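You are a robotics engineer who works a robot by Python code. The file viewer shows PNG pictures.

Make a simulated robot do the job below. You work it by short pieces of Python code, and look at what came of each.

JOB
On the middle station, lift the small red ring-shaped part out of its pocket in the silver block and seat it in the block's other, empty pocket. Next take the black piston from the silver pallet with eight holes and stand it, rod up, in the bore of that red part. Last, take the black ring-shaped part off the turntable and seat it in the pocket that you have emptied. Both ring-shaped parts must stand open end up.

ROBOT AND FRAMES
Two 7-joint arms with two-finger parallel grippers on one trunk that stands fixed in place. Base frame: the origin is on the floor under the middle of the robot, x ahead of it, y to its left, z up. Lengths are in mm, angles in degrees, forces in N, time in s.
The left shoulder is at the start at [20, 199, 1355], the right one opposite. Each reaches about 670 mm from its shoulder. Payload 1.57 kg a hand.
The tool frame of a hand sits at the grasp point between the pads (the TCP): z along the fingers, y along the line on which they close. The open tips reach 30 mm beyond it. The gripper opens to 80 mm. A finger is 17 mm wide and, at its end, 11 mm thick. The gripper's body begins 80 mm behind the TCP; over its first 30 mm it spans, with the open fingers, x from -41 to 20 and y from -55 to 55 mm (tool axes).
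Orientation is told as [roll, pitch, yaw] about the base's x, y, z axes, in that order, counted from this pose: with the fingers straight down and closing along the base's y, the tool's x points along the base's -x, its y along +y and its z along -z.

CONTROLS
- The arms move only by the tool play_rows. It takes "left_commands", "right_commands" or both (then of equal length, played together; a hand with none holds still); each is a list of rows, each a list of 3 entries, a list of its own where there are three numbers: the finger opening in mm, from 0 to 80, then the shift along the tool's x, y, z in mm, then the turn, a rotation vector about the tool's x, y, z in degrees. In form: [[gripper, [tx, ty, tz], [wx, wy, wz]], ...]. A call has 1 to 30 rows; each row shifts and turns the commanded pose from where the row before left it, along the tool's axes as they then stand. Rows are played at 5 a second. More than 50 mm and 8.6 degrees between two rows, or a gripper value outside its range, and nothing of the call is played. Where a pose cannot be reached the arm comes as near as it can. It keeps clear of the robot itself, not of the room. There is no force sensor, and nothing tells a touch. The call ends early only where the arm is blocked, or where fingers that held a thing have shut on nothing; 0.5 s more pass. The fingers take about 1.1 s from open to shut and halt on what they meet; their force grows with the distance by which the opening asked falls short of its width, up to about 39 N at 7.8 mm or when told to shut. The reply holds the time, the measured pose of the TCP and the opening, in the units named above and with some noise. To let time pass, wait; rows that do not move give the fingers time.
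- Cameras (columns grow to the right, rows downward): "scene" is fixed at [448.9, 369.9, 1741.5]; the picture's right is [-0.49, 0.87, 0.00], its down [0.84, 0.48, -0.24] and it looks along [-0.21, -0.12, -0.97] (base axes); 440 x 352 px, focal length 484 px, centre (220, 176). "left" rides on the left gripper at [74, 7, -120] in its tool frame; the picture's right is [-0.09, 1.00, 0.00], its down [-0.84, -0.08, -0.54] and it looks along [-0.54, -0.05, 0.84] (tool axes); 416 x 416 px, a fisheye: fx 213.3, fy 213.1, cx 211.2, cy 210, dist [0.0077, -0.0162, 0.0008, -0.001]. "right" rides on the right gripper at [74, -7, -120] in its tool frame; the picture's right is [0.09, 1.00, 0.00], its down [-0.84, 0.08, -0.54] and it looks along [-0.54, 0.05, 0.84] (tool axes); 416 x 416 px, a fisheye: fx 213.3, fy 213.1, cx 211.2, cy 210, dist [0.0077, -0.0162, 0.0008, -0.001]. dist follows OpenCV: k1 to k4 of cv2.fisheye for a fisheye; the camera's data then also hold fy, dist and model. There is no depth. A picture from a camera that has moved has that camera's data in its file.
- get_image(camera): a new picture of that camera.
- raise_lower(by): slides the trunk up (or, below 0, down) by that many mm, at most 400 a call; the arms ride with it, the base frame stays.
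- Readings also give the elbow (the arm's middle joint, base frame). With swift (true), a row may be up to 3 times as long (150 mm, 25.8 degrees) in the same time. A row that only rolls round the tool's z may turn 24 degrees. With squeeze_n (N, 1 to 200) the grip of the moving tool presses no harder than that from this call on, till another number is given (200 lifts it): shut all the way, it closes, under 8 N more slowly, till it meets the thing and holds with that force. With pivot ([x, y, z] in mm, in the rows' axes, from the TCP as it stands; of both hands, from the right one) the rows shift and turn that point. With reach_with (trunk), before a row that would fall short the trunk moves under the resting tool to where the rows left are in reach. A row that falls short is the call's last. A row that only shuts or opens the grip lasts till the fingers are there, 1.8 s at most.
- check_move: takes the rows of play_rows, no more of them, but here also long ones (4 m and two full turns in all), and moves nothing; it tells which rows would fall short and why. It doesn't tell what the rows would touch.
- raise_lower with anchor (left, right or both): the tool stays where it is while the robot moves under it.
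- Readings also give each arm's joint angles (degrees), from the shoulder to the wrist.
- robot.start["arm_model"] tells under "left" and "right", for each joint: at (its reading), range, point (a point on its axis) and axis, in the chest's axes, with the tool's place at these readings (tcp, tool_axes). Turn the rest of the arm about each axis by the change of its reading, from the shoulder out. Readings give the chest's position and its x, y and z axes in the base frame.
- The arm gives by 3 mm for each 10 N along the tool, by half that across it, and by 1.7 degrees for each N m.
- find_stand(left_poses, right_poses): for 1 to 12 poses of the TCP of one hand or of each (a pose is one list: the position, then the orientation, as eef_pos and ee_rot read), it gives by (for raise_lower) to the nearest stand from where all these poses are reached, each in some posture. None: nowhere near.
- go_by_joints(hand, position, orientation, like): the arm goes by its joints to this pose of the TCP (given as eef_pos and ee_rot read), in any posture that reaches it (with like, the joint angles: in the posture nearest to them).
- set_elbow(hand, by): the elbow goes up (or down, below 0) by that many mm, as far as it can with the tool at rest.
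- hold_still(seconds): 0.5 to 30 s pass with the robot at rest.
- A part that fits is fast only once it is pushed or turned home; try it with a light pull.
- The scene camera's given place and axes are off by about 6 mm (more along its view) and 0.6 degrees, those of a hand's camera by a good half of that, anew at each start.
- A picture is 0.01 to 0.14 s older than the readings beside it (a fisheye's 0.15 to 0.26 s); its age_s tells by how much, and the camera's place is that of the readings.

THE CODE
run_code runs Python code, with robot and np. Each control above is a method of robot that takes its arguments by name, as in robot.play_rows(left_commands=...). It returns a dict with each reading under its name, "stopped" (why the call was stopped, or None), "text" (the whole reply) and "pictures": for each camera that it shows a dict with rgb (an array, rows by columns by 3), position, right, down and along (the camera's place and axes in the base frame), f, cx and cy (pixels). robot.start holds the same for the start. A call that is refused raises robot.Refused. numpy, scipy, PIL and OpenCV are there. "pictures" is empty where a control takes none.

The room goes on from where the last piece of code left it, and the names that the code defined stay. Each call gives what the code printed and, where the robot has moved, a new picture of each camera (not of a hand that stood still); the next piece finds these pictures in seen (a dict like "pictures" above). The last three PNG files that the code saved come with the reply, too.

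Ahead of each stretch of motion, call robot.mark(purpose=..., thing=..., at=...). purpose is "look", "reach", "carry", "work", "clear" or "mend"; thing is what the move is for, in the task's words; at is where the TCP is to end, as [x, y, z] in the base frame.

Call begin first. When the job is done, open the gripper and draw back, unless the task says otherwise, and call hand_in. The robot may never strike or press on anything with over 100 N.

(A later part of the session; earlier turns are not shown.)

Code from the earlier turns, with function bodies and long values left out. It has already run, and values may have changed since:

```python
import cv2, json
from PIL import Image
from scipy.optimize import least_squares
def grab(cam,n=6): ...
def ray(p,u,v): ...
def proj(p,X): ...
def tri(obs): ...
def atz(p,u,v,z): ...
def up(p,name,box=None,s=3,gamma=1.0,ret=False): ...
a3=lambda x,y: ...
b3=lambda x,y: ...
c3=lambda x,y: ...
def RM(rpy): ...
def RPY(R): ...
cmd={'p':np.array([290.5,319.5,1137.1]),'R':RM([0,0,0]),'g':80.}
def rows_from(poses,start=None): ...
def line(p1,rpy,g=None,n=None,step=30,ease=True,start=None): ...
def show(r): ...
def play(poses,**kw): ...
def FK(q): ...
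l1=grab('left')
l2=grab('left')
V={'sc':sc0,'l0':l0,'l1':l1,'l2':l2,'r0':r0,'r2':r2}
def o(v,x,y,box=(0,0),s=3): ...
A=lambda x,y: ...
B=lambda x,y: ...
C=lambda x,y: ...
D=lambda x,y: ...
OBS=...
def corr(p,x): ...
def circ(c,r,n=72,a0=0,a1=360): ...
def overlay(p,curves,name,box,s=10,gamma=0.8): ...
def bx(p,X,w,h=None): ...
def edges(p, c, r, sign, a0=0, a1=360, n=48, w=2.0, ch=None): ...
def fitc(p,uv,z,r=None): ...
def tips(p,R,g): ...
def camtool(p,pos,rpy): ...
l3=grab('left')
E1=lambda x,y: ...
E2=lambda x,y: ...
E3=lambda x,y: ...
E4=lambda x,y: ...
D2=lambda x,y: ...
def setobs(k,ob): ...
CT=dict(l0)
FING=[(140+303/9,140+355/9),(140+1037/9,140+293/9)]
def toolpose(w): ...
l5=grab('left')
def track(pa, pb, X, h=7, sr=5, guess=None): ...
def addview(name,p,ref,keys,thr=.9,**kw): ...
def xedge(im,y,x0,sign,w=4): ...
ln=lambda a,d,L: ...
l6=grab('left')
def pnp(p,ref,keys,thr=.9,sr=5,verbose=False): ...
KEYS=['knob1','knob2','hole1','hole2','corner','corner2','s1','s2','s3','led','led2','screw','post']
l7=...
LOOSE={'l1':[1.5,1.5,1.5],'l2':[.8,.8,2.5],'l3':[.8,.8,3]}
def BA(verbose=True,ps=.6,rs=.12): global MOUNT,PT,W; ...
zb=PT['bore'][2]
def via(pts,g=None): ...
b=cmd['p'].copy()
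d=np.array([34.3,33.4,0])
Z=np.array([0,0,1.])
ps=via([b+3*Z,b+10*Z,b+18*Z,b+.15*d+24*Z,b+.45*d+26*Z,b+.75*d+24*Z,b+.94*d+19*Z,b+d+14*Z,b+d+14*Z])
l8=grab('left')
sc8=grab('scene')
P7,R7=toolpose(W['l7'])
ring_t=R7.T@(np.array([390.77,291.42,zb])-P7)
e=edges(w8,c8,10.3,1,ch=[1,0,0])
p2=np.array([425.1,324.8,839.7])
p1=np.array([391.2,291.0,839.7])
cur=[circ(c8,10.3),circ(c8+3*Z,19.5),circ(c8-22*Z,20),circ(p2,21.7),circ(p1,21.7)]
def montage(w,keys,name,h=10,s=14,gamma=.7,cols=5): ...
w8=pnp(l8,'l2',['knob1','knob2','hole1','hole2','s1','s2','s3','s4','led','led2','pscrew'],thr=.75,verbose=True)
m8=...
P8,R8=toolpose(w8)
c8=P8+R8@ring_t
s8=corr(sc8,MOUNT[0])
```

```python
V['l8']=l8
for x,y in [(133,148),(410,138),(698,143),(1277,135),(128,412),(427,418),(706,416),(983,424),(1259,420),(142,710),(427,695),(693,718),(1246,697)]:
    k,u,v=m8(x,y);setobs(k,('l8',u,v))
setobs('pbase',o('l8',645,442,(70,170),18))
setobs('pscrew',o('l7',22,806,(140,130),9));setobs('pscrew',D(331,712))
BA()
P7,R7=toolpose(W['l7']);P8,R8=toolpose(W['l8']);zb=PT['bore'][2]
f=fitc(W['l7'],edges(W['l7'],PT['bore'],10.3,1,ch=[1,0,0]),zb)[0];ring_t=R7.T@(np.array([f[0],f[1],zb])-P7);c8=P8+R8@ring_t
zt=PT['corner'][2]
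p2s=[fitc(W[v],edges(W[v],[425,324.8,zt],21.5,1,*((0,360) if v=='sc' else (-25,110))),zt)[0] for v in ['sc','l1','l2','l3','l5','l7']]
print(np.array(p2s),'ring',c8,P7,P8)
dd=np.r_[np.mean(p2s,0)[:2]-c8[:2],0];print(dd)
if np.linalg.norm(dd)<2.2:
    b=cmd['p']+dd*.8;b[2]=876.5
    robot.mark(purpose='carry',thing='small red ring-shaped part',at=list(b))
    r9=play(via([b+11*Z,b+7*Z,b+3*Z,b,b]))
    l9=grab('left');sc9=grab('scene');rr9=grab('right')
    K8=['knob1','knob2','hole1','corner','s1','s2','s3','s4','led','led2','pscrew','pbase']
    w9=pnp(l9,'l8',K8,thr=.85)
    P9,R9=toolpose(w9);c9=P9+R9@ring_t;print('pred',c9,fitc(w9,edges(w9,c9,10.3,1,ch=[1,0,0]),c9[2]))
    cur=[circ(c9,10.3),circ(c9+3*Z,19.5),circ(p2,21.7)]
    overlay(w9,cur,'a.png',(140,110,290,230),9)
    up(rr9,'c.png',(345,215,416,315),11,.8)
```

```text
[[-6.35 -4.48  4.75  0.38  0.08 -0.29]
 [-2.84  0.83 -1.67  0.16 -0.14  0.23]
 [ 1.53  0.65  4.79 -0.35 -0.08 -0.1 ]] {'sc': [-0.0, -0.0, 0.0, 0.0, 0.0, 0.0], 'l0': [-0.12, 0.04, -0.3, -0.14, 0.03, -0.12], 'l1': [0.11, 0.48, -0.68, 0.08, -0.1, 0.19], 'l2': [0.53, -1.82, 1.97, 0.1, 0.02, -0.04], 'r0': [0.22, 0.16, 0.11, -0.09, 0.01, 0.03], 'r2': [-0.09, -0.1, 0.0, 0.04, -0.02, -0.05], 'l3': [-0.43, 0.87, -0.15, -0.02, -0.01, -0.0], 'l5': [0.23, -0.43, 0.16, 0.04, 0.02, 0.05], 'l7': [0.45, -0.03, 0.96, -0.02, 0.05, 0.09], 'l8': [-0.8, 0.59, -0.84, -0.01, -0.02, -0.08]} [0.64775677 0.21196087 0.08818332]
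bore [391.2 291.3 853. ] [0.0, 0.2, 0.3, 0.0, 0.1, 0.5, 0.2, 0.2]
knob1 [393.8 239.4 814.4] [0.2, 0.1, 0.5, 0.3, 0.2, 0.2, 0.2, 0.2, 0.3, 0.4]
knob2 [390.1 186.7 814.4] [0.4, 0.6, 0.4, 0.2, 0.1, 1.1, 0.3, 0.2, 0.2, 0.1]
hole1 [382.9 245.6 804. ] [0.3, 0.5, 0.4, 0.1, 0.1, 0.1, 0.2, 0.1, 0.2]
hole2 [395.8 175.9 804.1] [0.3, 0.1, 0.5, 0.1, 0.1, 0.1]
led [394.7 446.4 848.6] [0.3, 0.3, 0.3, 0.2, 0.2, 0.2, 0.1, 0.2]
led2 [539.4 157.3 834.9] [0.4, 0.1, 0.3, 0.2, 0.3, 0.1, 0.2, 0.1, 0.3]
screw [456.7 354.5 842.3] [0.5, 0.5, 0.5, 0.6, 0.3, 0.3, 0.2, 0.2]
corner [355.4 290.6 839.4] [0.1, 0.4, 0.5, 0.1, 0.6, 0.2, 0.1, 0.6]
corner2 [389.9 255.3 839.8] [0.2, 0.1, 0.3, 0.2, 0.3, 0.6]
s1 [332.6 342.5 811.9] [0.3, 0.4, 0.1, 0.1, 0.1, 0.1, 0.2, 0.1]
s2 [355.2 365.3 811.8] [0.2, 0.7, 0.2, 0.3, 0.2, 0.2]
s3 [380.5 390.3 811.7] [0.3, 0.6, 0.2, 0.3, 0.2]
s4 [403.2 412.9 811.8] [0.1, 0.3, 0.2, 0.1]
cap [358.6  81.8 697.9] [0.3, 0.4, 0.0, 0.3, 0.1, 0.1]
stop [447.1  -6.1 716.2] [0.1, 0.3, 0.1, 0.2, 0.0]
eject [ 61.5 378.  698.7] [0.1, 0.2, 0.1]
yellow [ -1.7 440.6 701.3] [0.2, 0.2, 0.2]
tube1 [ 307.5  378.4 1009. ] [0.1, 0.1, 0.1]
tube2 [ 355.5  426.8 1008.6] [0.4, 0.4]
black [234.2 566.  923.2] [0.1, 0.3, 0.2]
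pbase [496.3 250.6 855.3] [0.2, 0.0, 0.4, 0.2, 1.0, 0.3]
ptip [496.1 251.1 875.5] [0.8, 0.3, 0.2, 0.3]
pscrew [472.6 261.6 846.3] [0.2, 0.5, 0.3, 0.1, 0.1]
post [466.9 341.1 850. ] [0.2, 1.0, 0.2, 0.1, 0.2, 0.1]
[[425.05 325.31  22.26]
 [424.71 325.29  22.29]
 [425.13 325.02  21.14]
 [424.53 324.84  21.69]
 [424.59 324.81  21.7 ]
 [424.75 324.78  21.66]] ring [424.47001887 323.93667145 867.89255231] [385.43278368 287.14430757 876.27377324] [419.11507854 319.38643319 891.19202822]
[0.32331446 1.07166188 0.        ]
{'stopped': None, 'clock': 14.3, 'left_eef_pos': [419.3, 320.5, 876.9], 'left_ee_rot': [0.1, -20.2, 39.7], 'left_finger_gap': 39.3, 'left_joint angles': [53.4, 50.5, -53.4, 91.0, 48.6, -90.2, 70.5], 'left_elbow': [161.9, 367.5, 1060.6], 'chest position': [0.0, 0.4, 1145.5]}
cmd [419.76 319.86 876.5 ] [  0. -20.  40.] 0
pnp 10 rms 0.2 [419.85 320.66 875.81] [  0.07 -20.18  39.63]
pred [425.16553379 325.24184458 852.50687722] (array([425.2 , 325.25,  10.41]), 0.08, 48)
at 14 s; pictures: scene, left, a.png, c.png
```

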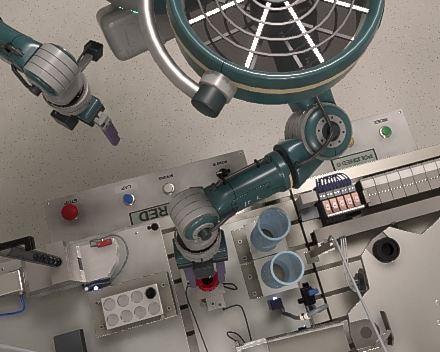

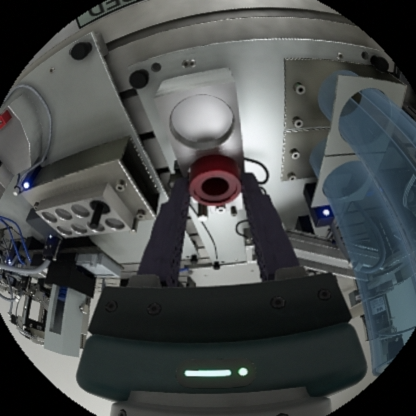

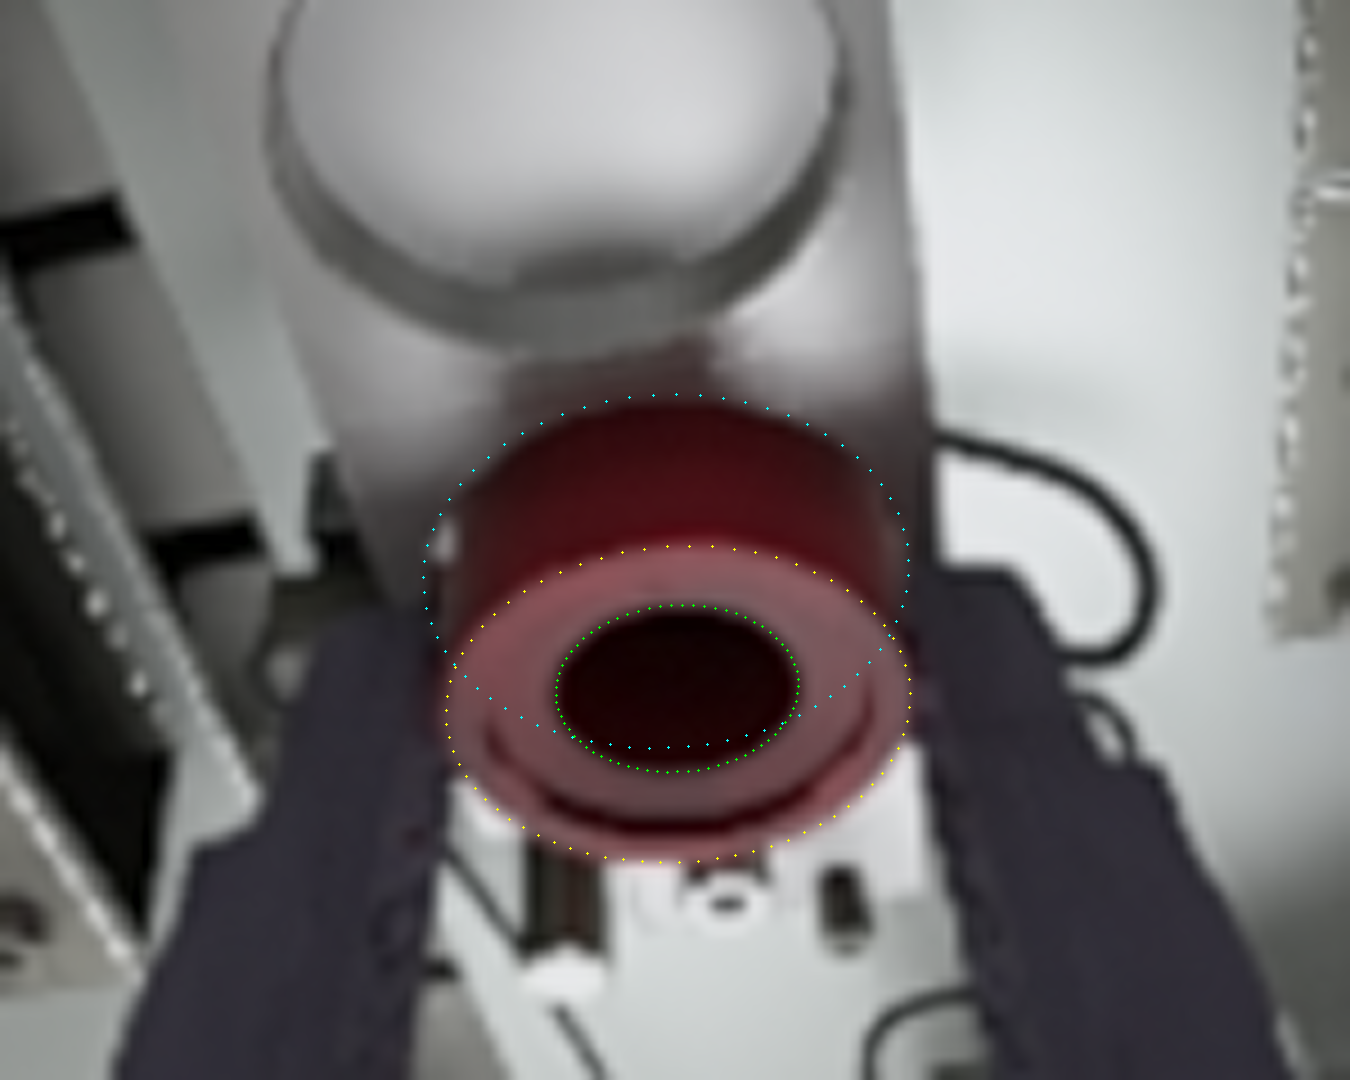

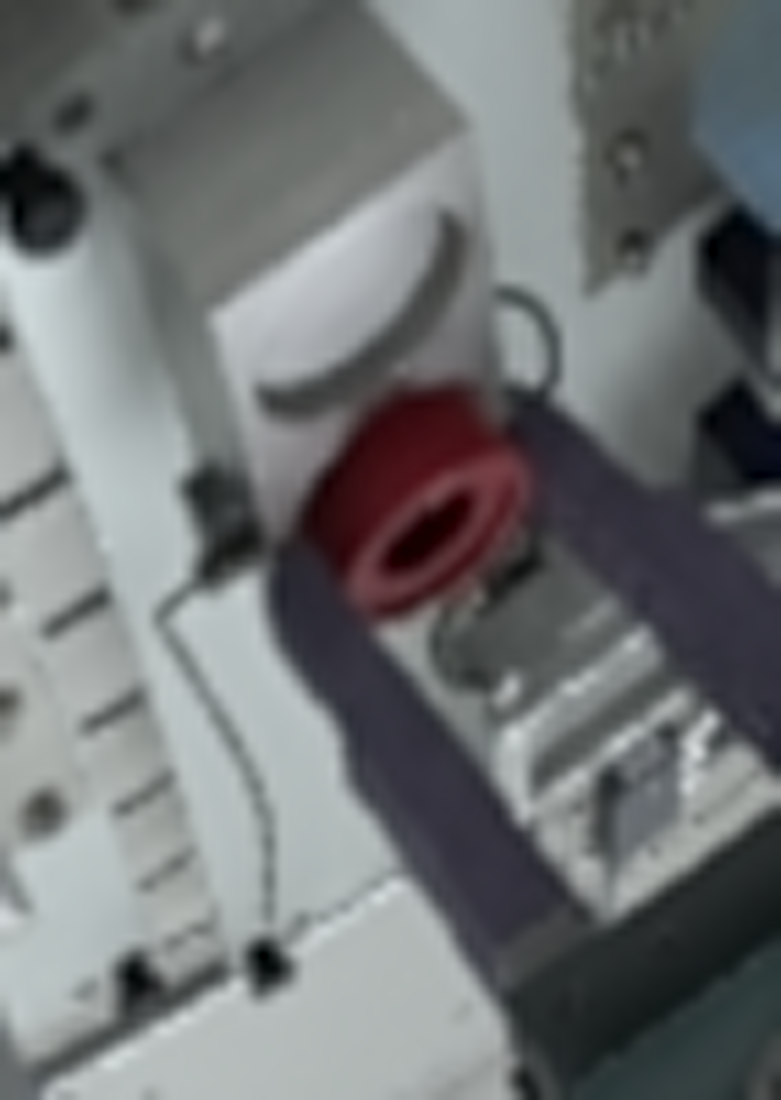

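```python
b=cmd['p'].copy();H=np.array([490.0,244.8,916.])
ps1=via([b],49)+via([b+5*Z,b+16*Z],49)
d=H-b;d[2]=0
ps2=via([b+.04*d+30*Z],49)+via([b+.2*d+42*Z,b+.48*d+48*Z,b+.76*d+48*Z,b+.94*d+44*Z,H,H],26)
print(robot.check_move(left_commands=rows_from(ps1+ps2))['text'])
robot.mark(purpose='clear',thing='small red ring-shaped part',at=list(b))
r10=play(ps1[:1])
if r10['left_finger_gap']>45:
    robot.mark(purpose='reach',thing='black piston',at=list(H))
    r11=play(ps1[1:]+ps2)
    l11=grab('left');sc11=grab('scene');rr11=grab('right')
    up(l11,'a.png',s=3)
    up(l11,'b.png',(165,125,265,215),13,.6)
    up(sc11,'c.png',(100,220,240,330),9,.8)
```

```text
every row is in reach
{'stopped': None, 'clock': 15.1, 'left_eef_pos': [419.1, 320.6, 876.9], 'left_ee_rot': [0.1, -20.2, 39.7], 'left_finger_gap': 48.9, 'left_joint angles': [53.4, 50.5, -53.4, 91.1, 48.6, -90.1, 70.5], 'left_elbow': [162.7, 370.8, 1057.1], 'chest position': [0.0, 0.4, 1145.5]}
cmd [419.76 319.86 876.5 ] [  0. -20.  40.] 49
{'stopped': None, 'clock': 17.2, 'left_eef_pos': [490.1, 244.4, 915.7], 'left_ee_rot': [0.2, -20.2, 39.9], 'left_finger_gap': 25.9, 'left_joint angles': [68.9, 26.5, -56.6, 64.9, 43.4, -94.7, 67.0], 'left_elbow': [232.3, 287.9, 1076.4], 'chest position': [0.0, 0.4, 1145.5]}
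cmd [490.  244.8 916. ] [  0. -20.  40.] 26
at 17 s; pictures: scene, left, a.png, b.png, c.png
```

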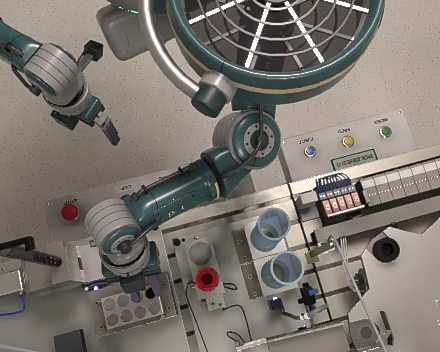

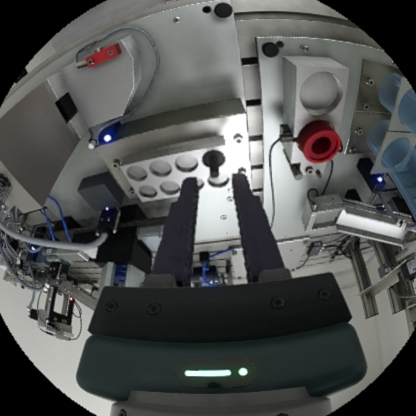

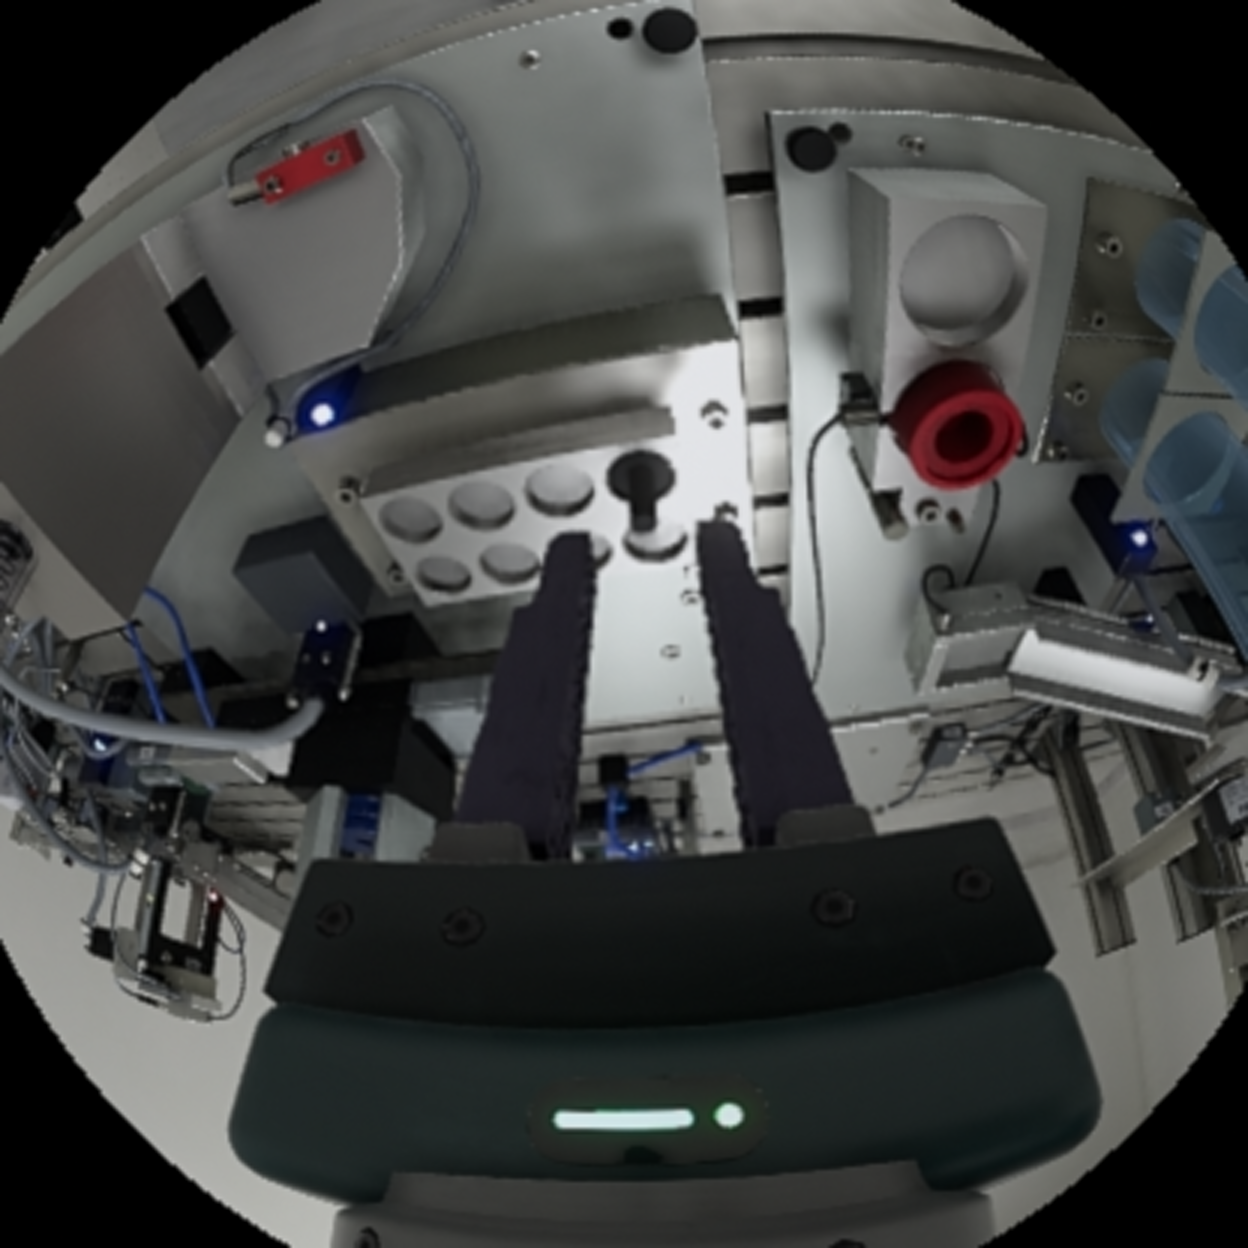

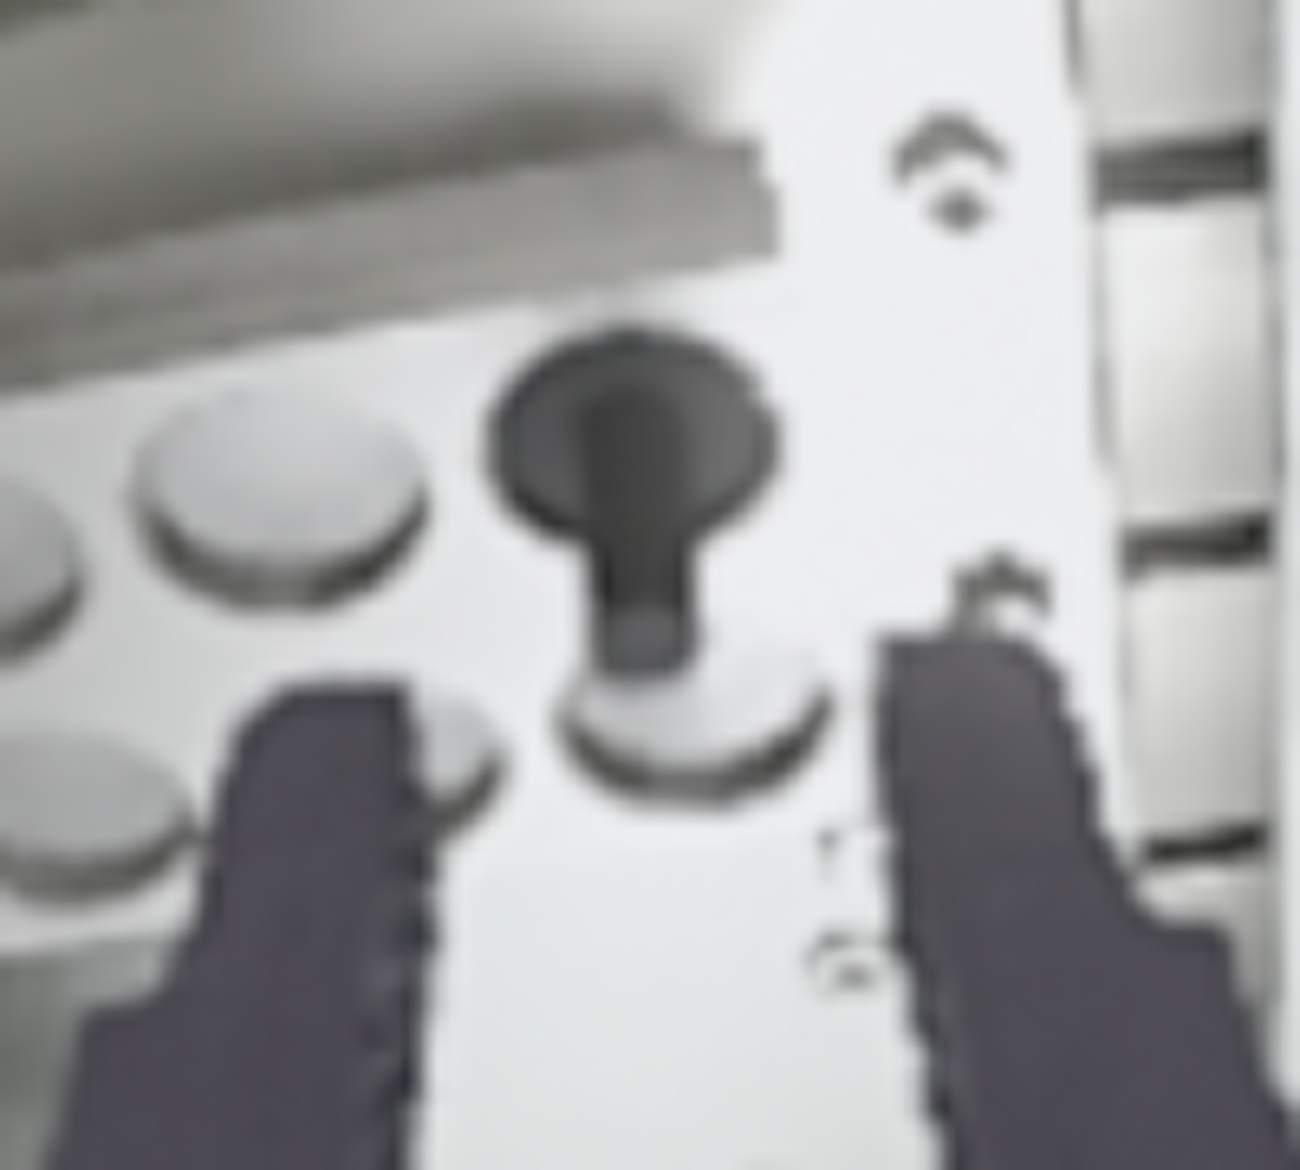

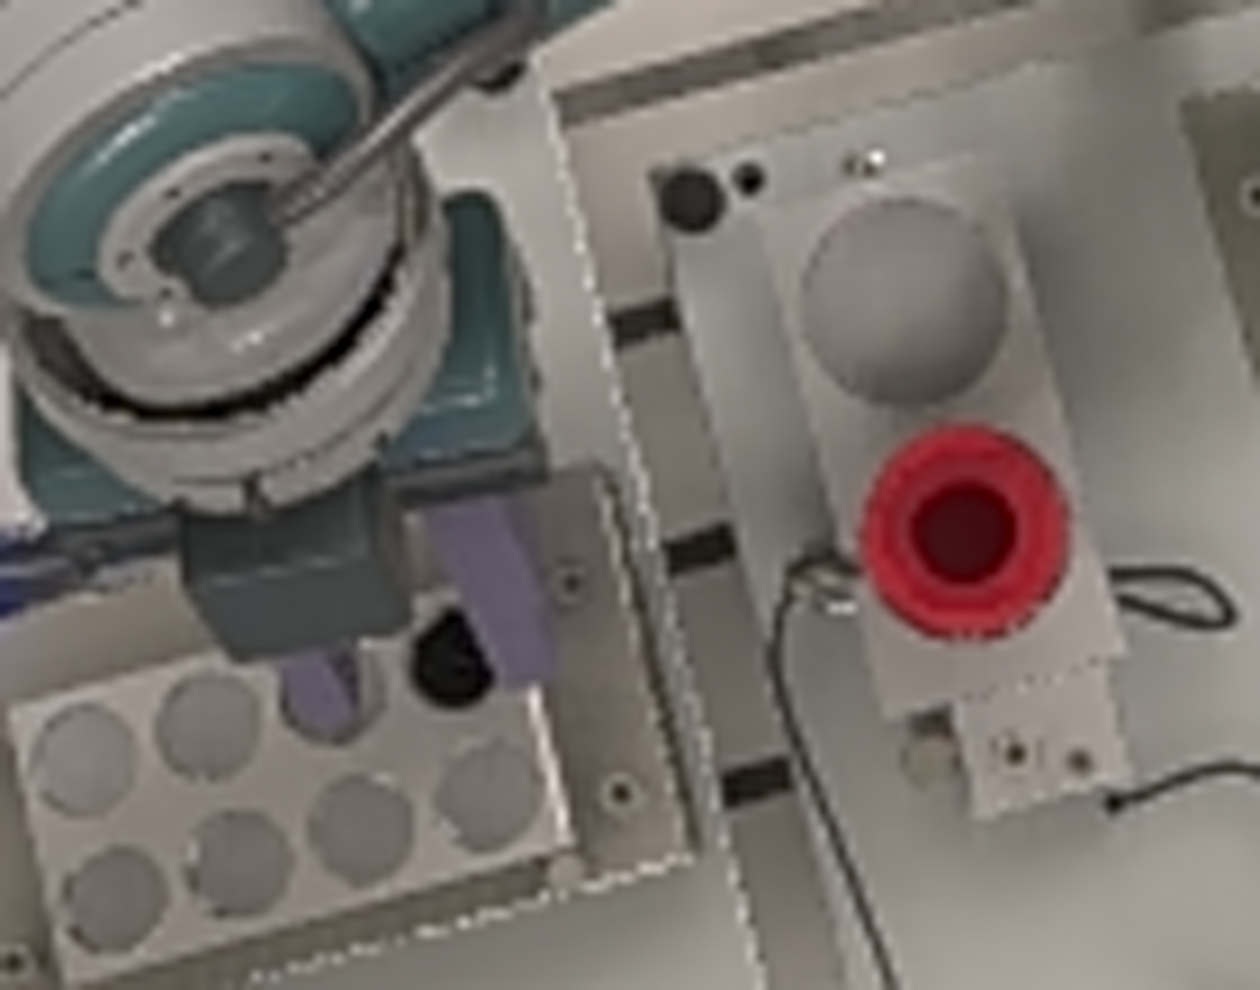

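```python
w11=corr(l11,MOUNT[1])
m11=montage(w11,['knob1','knob2','hole1','hole2','corner','corner2','s1','s2','s3','s4','led','led2','pscrew','screw','post'],'a.png')
up(l11,'b.png',(285,105,355,175),16,.6)
up(l9,'c.png',(65,175,135,240),17,.55)
```

```text
at 17 s; pictures: a.png, b.png, c.png
```

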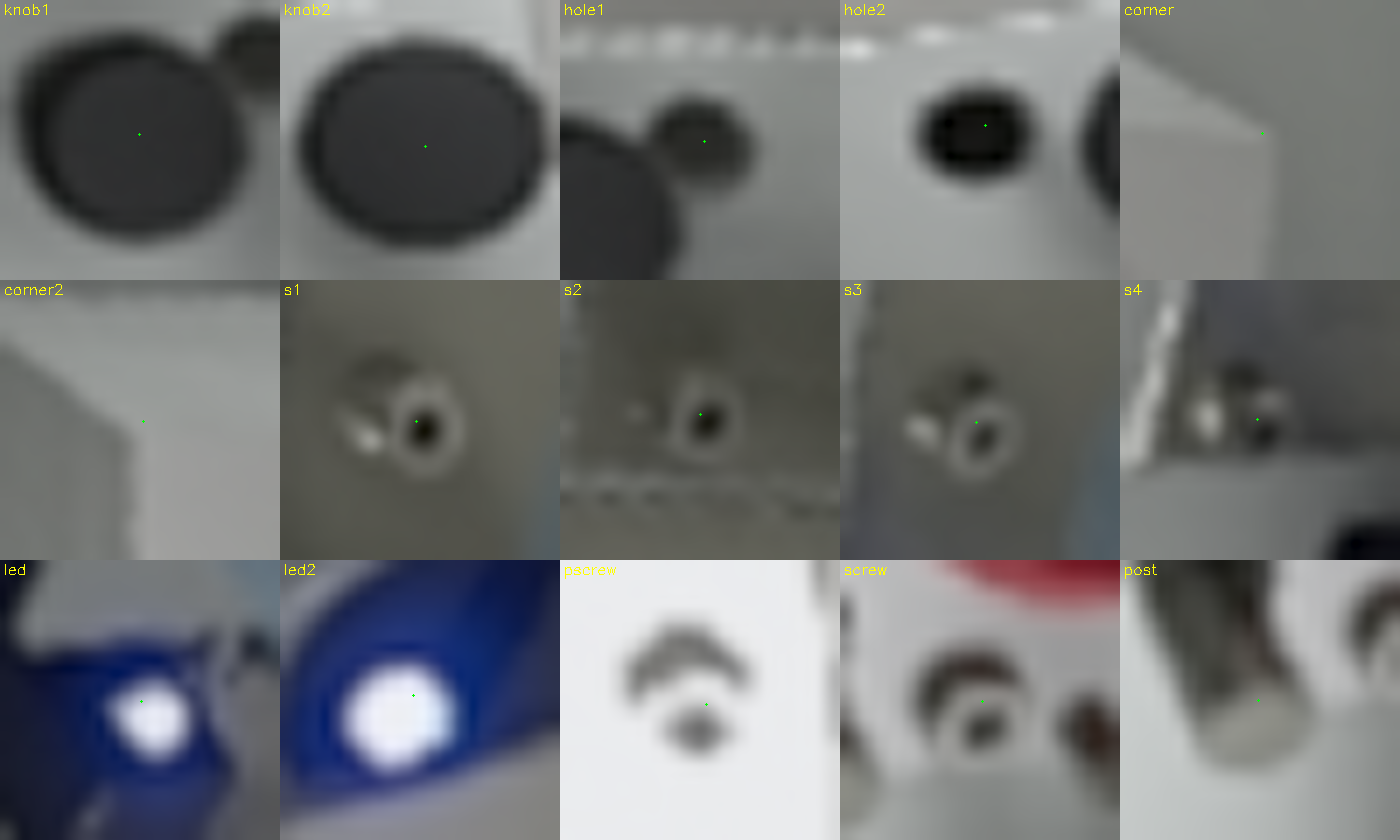

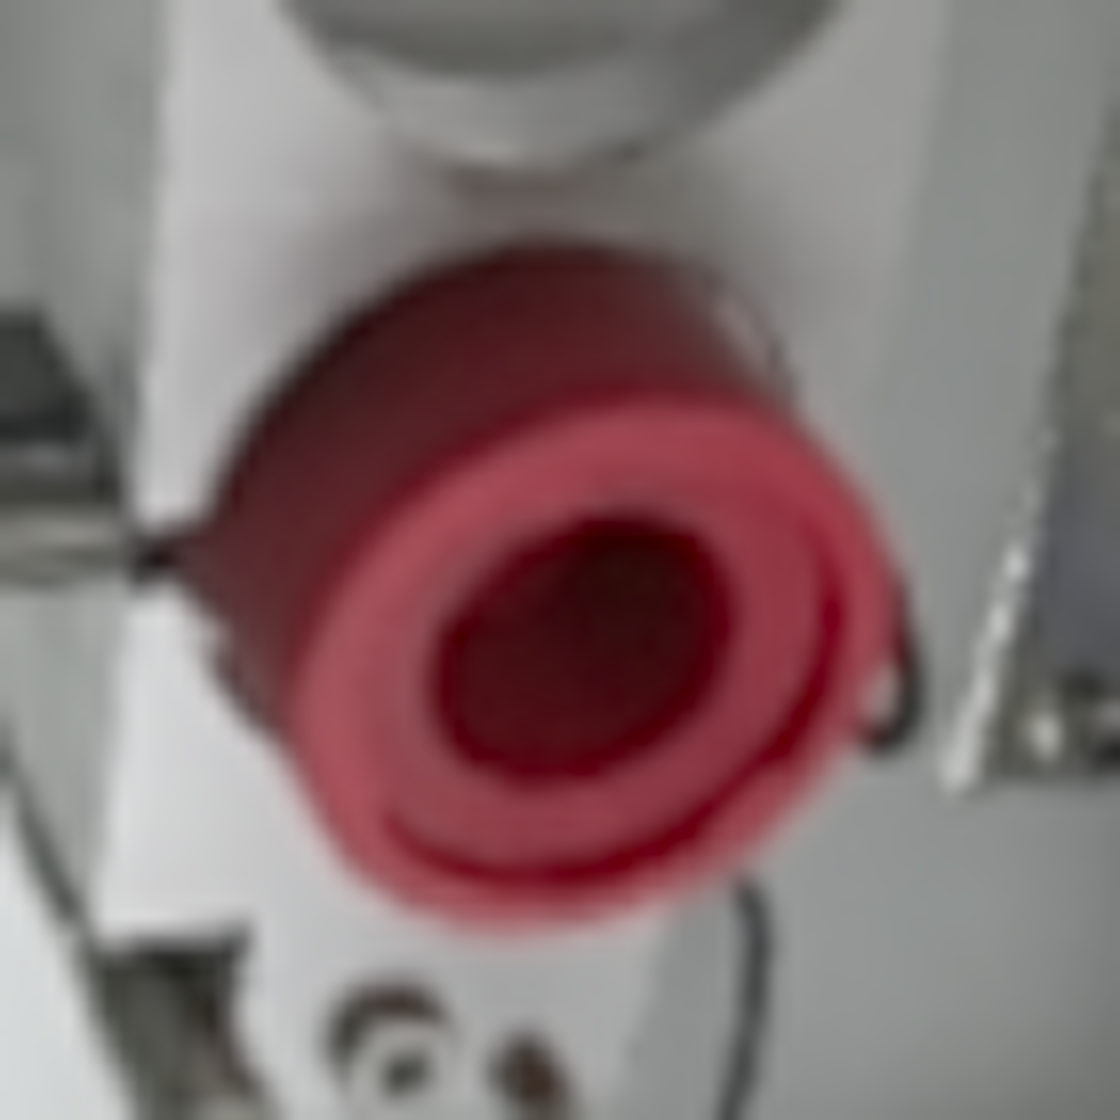

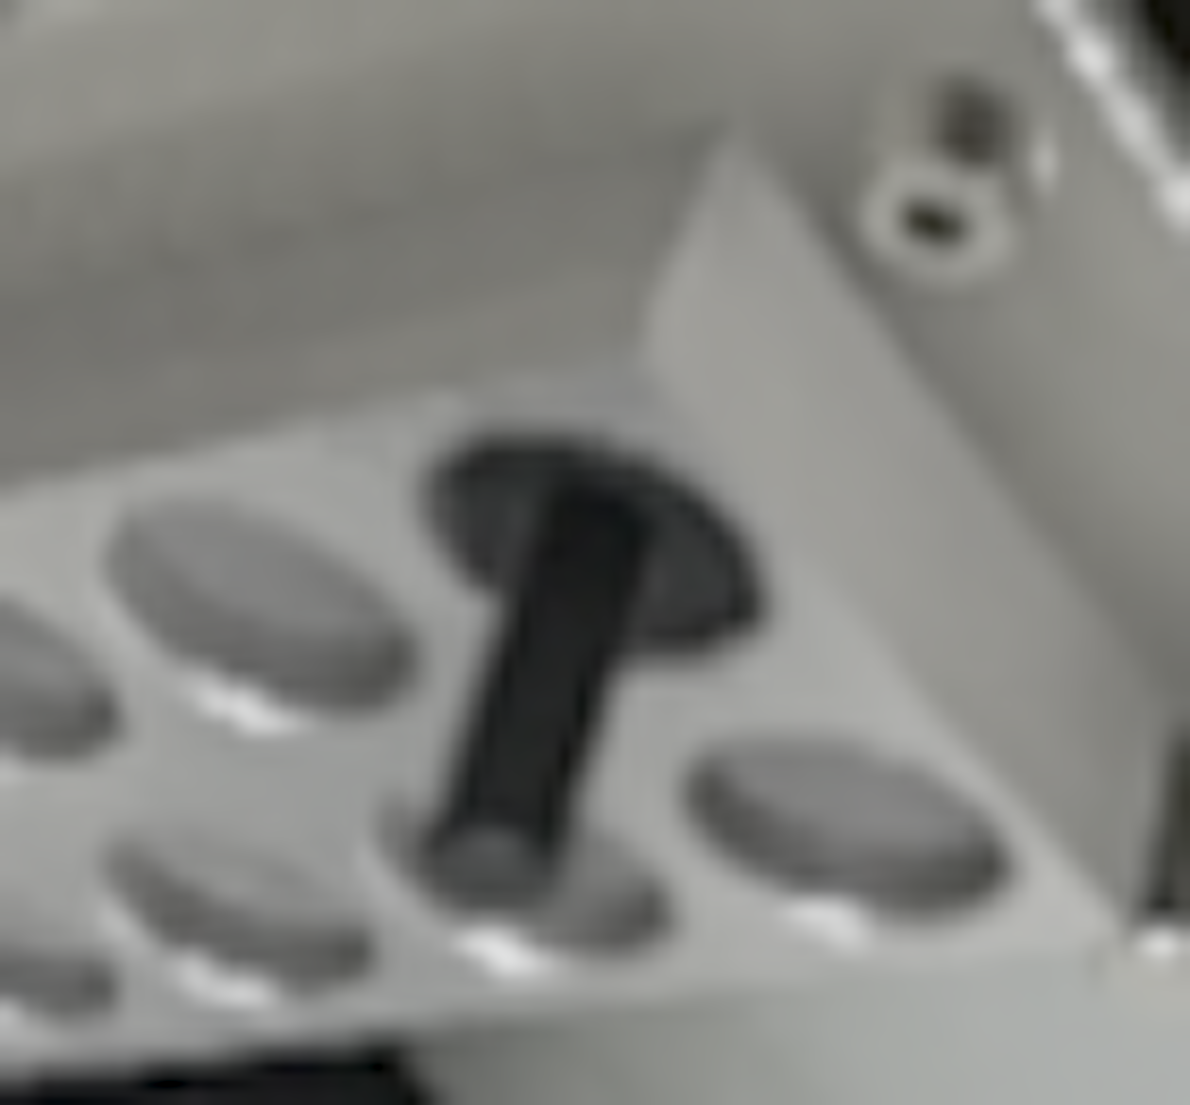

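```python
addview('l9',l9,'l8',['knob1','knob2','hole1','corner','s1','s2','s3','led','led2'],thr=.88)
F9=lambda x,y:o('l9',x,y,(65,175),17);F11=lambda x,y:o('l11',x,y,(165,125),13);F8=lambda x,y:o('l8',x,y,(70,170),18)
setobs('pscrew',F9(935,220));setobs('pbase',F9(594,546));setobs('ptip',F9(487,866));setobs('screw',o('l9',727,903,(140,110),9));setobs('post',o('l9',565,975,(140,110),9))
V['l11']=l11
for x,y in [(143,146),(424,145),(701,145),(976,135),(1276,141),(134,438),(424,428),(707,422),(982,437),(1264,431),(153,718),(399,716),(697,732),(984,731),(1255,727)]:
    k,u,v=m11(x,y);setobs(k,('l11',u,v))
setobs('pbase',F11(634,442));setobs('ptip',F11(643,643));setobs('ptip',F8(537,757))
SS=lambda x,y:o('sc',x,y,(100,220),9)
OBS['h3']=[SS(208,727),F8(295,519),F9(262,604),F11(280,497)]
OBS['h8']=[SS(490,797),F8(890,747),F9(848,826),F11(695,708)]
OBS['pcorner']=[A(403,503),F8(700,238),F9(640,345),F11(780,258)]
OBS['screw']=[x for x in OBS['screw'] if x[0] in('sc','l2','l9','l11','l1')]
BA()
s11=corr(sc11,MOUNT[0]);W['sc11']=s11
for z in [852,853,854]:
    print(z,[fitc(w,edges(w,[425,325,z],10.3,1,ch=[1,0,0]),z) for w in (s11,W['l9'],W['l11'])])
for z in [855,856]:
    print(z,[(v,fitc(W[v],edges(W[v],[*PT['pbase'][:2],z],10.3,1,*a),z)[0]) for v,a in [('sc',(0,360)),('l8',(50,300)),('l9',(50,300)),('l11',(80,350))]])
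P11,R11=toolpose(W['l11']);print(P11,RPY(R11),'tip in tool',R11.T@(PT['ptip']-P11))
ct=corr(CT,MOUNT[1])
for nm,pp,g in [('l1',l1,62),('l3',l3,62),('l5',l5,50.1),('l11',l11,26)]:
    out=[]
    for s in (-1,1):
        u=proj(ct,[-3,s*(g/2+.9),30])[0];x=xedge(pp['rgb'][:,:,1],u[1],u[0],-s);o_,d_=ray(ct,x,u[1]);out.append((o_+d_*(30-o_[2])/d_[2])[1])
    print(nm,g,np.round(out,2),round(out[1]-out[0]-g,2),np.mean(out).round(2))
```

```text
knob1 [138.   80.3] [-1.   0.6] 0.99
knob2 [78.6 52.3] [-0.9  0.6] 1.0
hole1 [156.   67.5] [-0.1  0.3] 0.99
corner [235.  83.] [0.4 1.3] 0.74
s1 [300.7  89.8] [0.4 0.3] 0.96
s2 [298.8 123.6] [0.2 0.1] 0.91
s3 [295.6 155.3] [0.2 0.3] 0.95
led [326.  212.2] [0.5 0.4] 0.99
led2 [ 26.5 185.2] [0.1 0.2] 0.99
[[-5.51 -4.88  3.83  0.38  0.01 -0.27]
 [-2.53  0.33 -2.06  0.05 -0.24  0.16]
 [ 1.45  0.57  3.99 -0.41 -0.14 -0.13]] {'sc': [0.0, 0.0, -0.0, 0.0, 0.0, -0.0], 'l0': [-0.09, 0.04, -0.47, -0.11, 0.06, -0.11], 'l1': [0.35, 0.74, -1.14, 0.11, -0.08, 0.19], 'l2': [0.43, -1.56, 1.55, 0.08, 0.02, -0.05], 'r0': [0.28, 0.16, 0.14, -0.08, 0.01, 0.01], 'r2': [-0.15, -0.11, -0.04, 0.02, -0.03, -0.03], 'l3': [-0.7, 1.1, -0.42, -0.06, 0.01, -0.01], 'l5': [-0.02, -0.2, -0.06, 0.0, 0.03, 0.05], 'l7': [0.22, 0.19, 0.71, -0.07, 0.06, 0.1], 'l8': [-1.13, 0.89, -1.04, -0.0, 0.02, -0.07], 'l9': [0.2, -0.17, 0.32, 0.02, -0.09, -0.01], 'l11': [0.49, -0.84, 0.38, 0.06, -0.06, -0.03]} [0.89907453 0.25659561 0.11867918]
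bore [391.2 291.  853.3] [0.1, 0.1, 0.3, 0.0, 0.1, 0.6, 0.2, 0.2]
knob1 [393.6 239.  815.1] [0.3, 0.1, 0.5, 0.3, 0.2, 0.2, 0.3, 0.3, 0.4, 0.3, 0.4, 0.3]
knob2 [389.8 186.3 815.2] [0.2, 0.6, 0.4, 0.2, 0.1, 1.0, 0.3, 0.2, 0.2, 0.2, 0.2, 0.4]
hole1 [382.9 245.3 804.2] [0.3, 0.5, 0.4, 0.0, 0.1, 0.0, 0.2, 0.2, 0.2, 0.3, 0.3]
hole2 [395.9 175.5 804.4] [0.3, 0.1, 0.6, 0.1, 0.2, 0.2, 0.2]
led [394.5 446.  849. ] [0.1, 0.3, 0.3, 0.2, 0.2, 0.3, 0.1, 0.3, 0.2, 0.3]
led2 [539.6 156.7 835.5] [0.3, 0.1, 0.2, 0.2, 0.3, 0.2, 0.3, 0.2, 0.3, 0.4, 0.2]
screw [457.1 354.6 842.7] [0.2, 0.8, 0.5, 0.1, 0.5]
corner [355.2 290.2 839.7] [0.1, 0.4, 0.6, 0.1, 0.6, 0.2, 0.2, 0.6, 0.4]
corner2 [390.1 255.  839.8] [0.2, 0.2, 0.4, 0.2, 0.3, 0.9, 0.4]
s1 [332.5 342.1 812.2] [0.3, 0.4, 0.2, 0.0, 0.2, 0.1, 0.1, 0.1, 0.2, 0.3]
s2 [355.2 364.8 812.1] [0.2, 0.8, 0.2, 0.3, 0.1, 0.2, 0.2, 0.2]
s3 [380.5 390.  812. ] [0.4, 0.6, 0.3, 0.2, 0.2, 0.1, 0.1]
s4 [403.2 412.5 812.1] [0.1, 0.3, 0.3, 0.2, 0.1]
cap [358.7  81.2 698.4] [0.3, 0.4, 0.0, 0.3, 0.1, 0.1]
stop [447.2  -6.7 716.9] [0.1, 0.2, 0.1, 0.3, 0.1]
eject [ 61.3 377.5 698.3] [0.1, 0.2, 0.1]
yellow [ -2.  440.2 700.7] [0.2, 0.1, 0.2]
tube1 [ 307.2  378.3 1009. ] [0.1, 0.2, 0.1]
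tube2 [ 355.3  426.8 1008.5] [0.4, 0.5]
black [233.9 566.  922.8] [0.1, 0.3, 0.2]
pbase [496.5 250.2 855.8] [0.2, 0.1, 0.3, 0.1, 1.1, 0.3, 0.1, 0.2]
ptip [496.8 250.4 875.7] [1.2, 0.6, 0.2, 0.3, 0.3, 0.1]
pscrew [473.  261.4 846.5] [0.2, 0.6, 0.2, 0.2, 0.2, 0.2, 0.4]
post [467.3 341.  850.6] [0.5, 0.8, 0.3, 0.1, 0.4, 0.3, 0.4, 0.2]
h3 [518.1 232.4 852.8] [12.9, 0.2, 0.2, 2.3]
h8 [515.7 269.5 855.4] [0.3, 0.1, 0.1, 0.2]
pcorner [478.6 249.5 855.8] [1.6, 0.3, 0.2, 0.3]
852 [(array([425.42, 324.86,  10.29]), 0.19, 48), (array([425.78, 325.5 ,  10.47]), 0.09, 48), (array([425.36, 325.46,  10.5 ]), 0.07, 48)]
853 [(array([425.43, 324.91,  10.26]), 0.16, 48), (array([424.94, 324.86,  10.38]), 0.09, 48), (array([425.2 , 324.47,  10.43]), 0.06, 48)]
854 [(array([425.49, 324.97,  10.26]), 0.19, 48), (array([424.11, 324.2 ,  10.31]), 0.08, 48), (array([425.04, 323.48,  10.38]), 0.06, 48)]
855 [('sc', array([496.38, 250.36,   9.53])), ('l8', array([497.88, 250.37,   9.96])), ('l9', array([498.37, 250.32,  10.03])), ('l11', array([497.6 , 250.85,  10.35]))]
856 [('sc', array([496.31, 250.49,   9.54])), ('l8', array([496.55, 250.38,   9.89])), ('l9', array([496.83, 250.36,   9.93])), ('l11', array([496.97, 250.36,  10.29]))]
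[490.50225404 244.45670786 915.10172427] [  0.29529891 -20.19427158  39.85960117] tip in tool [ 5.48267642  0.26578931 39.99492632]
l1 62 [-31.98  31.82] 1.8 -0.08
l3 62 [-32.15  31.9 ] 2.05 -0.12
l5 50.1 [-25.87  25.79] 1.56 -0.04
l11 26 [-13.22  13.54] 0.76 0.16
at 17 s; pictures: none, as the robot has not moved
```

```python
OBS.pop('h3');OBS['pcorner'].pop(0);OBS['ptip'].pop(0)
G=np.array([489.8,245.05,897.0])
robot.mark(purpose='reach',thing='black piston',at=list(G))
r12=play(via([G+14*Z,G+7*Z,G+2*Z,G,G]))
l12=grab('left');sc12=grab('scene')
K11=['knob1','knob2','hole1','hole2','corner2','s1','s2','s3','led','led2','pscrew','screw','post','pbase','pcorner']
w12=pnp(l12,'l11',K11,thr=.85)
P12,R12=toolpose(w12);print('tip in tool',R12.T@(PT['ptip']-P12))
overlay(w12,[circ(PT['ptip'],3.5,24),circ(PT['pbase'],10),tips(P12,R12,26)],'a.png',(175,140,255,220),14,.6)
up(sc12,'c.png',(120,260,190,320),14,.8)
```

```text
{'stopped': None, 'clock': 18.4, 'left_eef_pos': [490.9, 246.4, 896.2], 'left_ee_rot': [0.1, -20.2, 39.9], 'left_finger_gap': 25.9, 'left_joint angles': [66.7, 26.3, -56.9, 63.8, 42.4, -91.9, 67.1], 'left_elbow': [231.6, 285.0, 1071.3], 'chest position': [0.0, 0.4, 1145.4]}
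cmd [489.8  245.05 897.  ] [  0. -20.  40.] 26
pnp 13 rms 0.22 [490.17 244.65 896.57] [  0.25 -20.19  39.87]
tip in tool [-1.03701136  0.00495279 22.64815337]
at 18 s; pictures: scene, left, a.png, c.png
```

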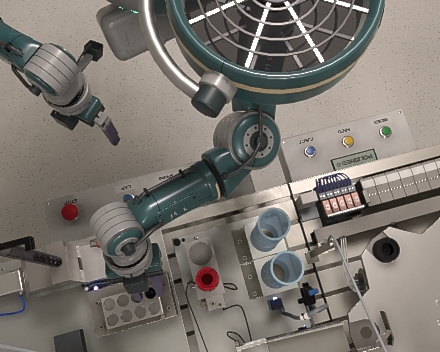

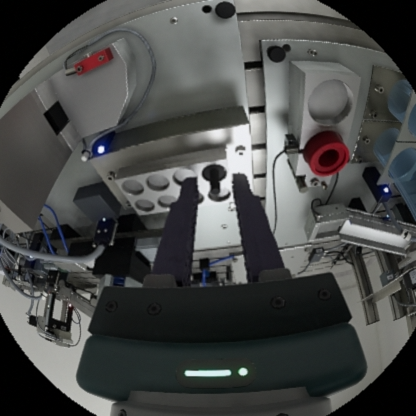

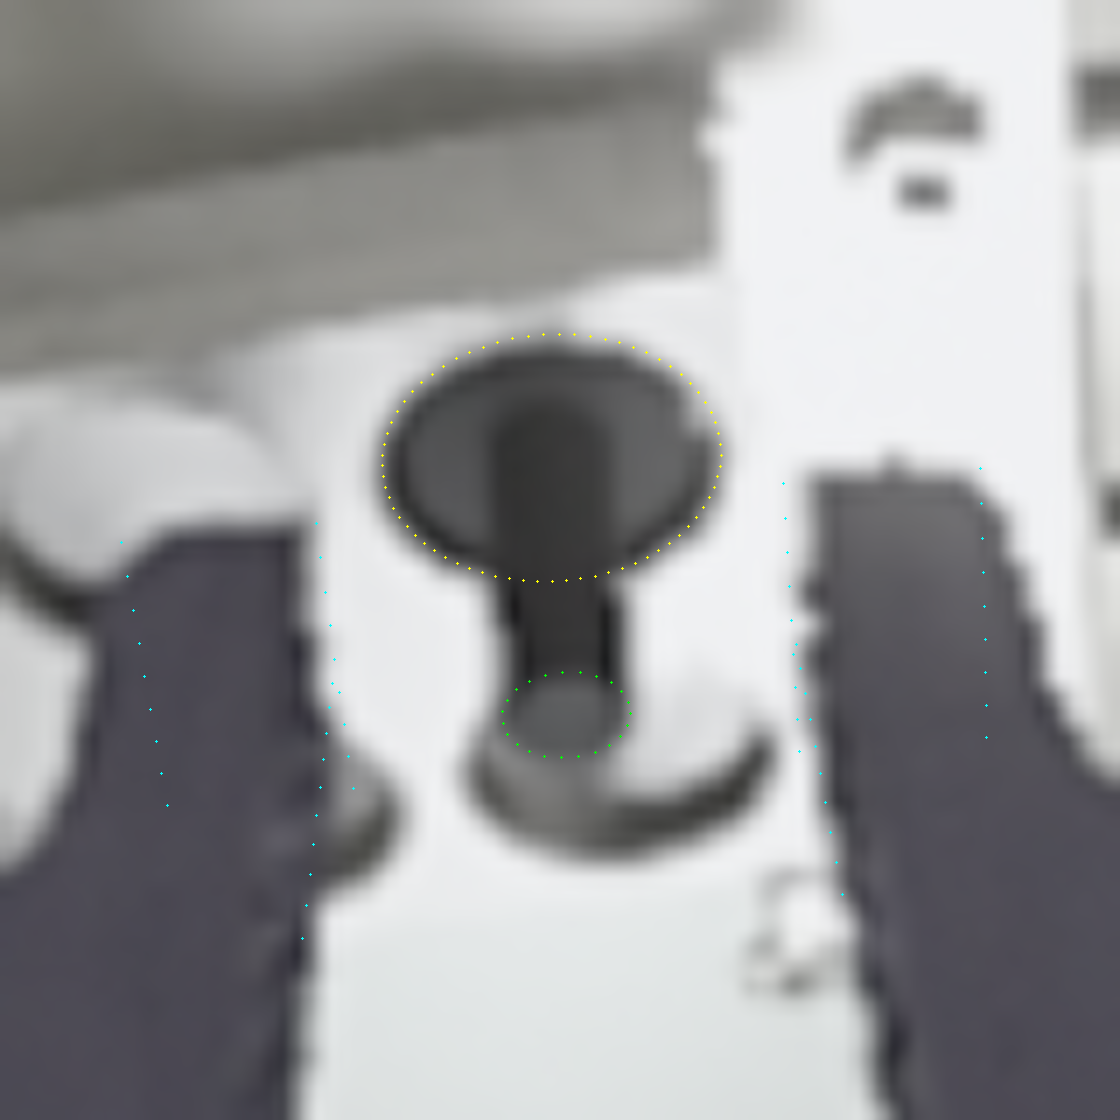

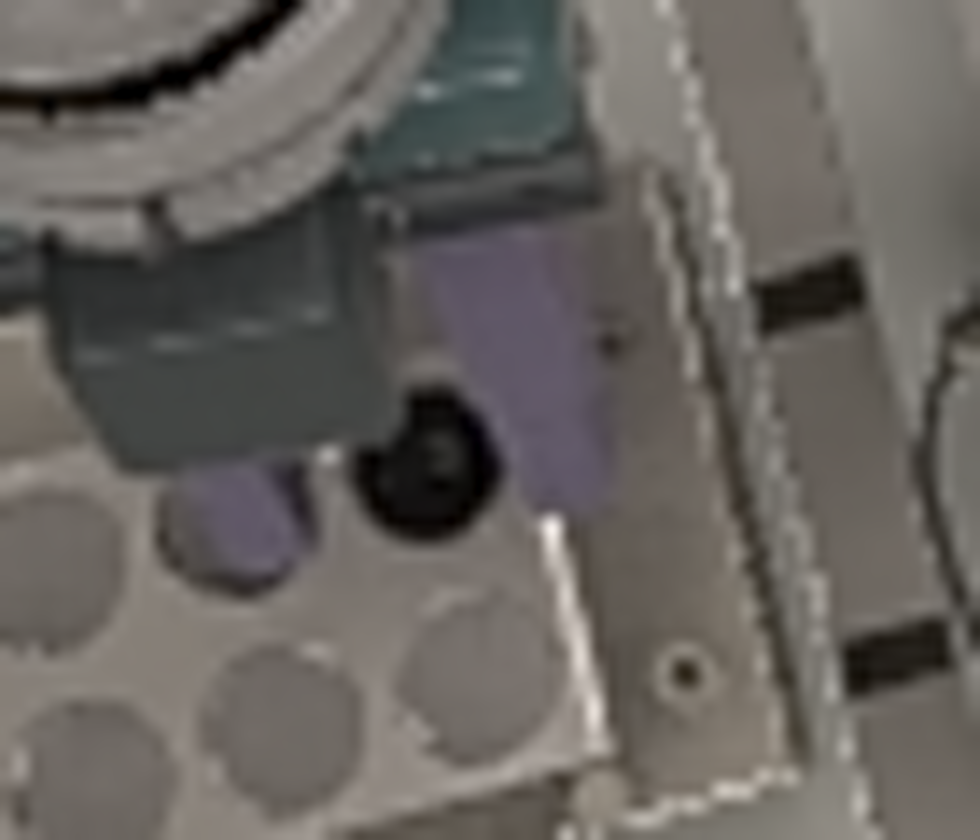

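```python
robot.mark(purpose='reach',thing='black piston',at=list(G))
r13=play(via([G],0),squeeze_n=18)
l13=grab('left');sc13=grab('scene')
K11b=[k for k in K11 if k!='pbase']
w13=pnp(l13,'l11',K11b,thr=.85)
P13,R13=toolpose(w13);print('tip in tool',R13.T@(PT['ptip']-P13))
overlay(w13,[circ(PT['ptip'],3.5,24),circ(PT['pbase'],10)],'a.png',(175,140,255,220),14,.5);
```

```text
{'stopped': None, 'clock': 20.1, 'left_eef_pos': [490.8, 246.3, 896.1], 'left_ee_rot': [0.3, -20.2, 39.9], 'left_finger_gap': 6.5, 'left_joint angles': [66.7, 26.3, -56.9, 63.8, 42.4, -91.9, 67.1], 'left_elbow': [231.9, 283.7, 1068.6], 'chest position': [0.0, 0.4, 1145.4]}
cmd [489.8  245.05 897.  ] [  0. -20.  40.] 0
pnp 12 rms 0.2 [490.45 245.08 895.77] [  0.16 -20.2   39.93]
tip in tool [-0.85082879 -0.11182306 21.72025483]
at 20 s; pictures: scene, left, a.png
```

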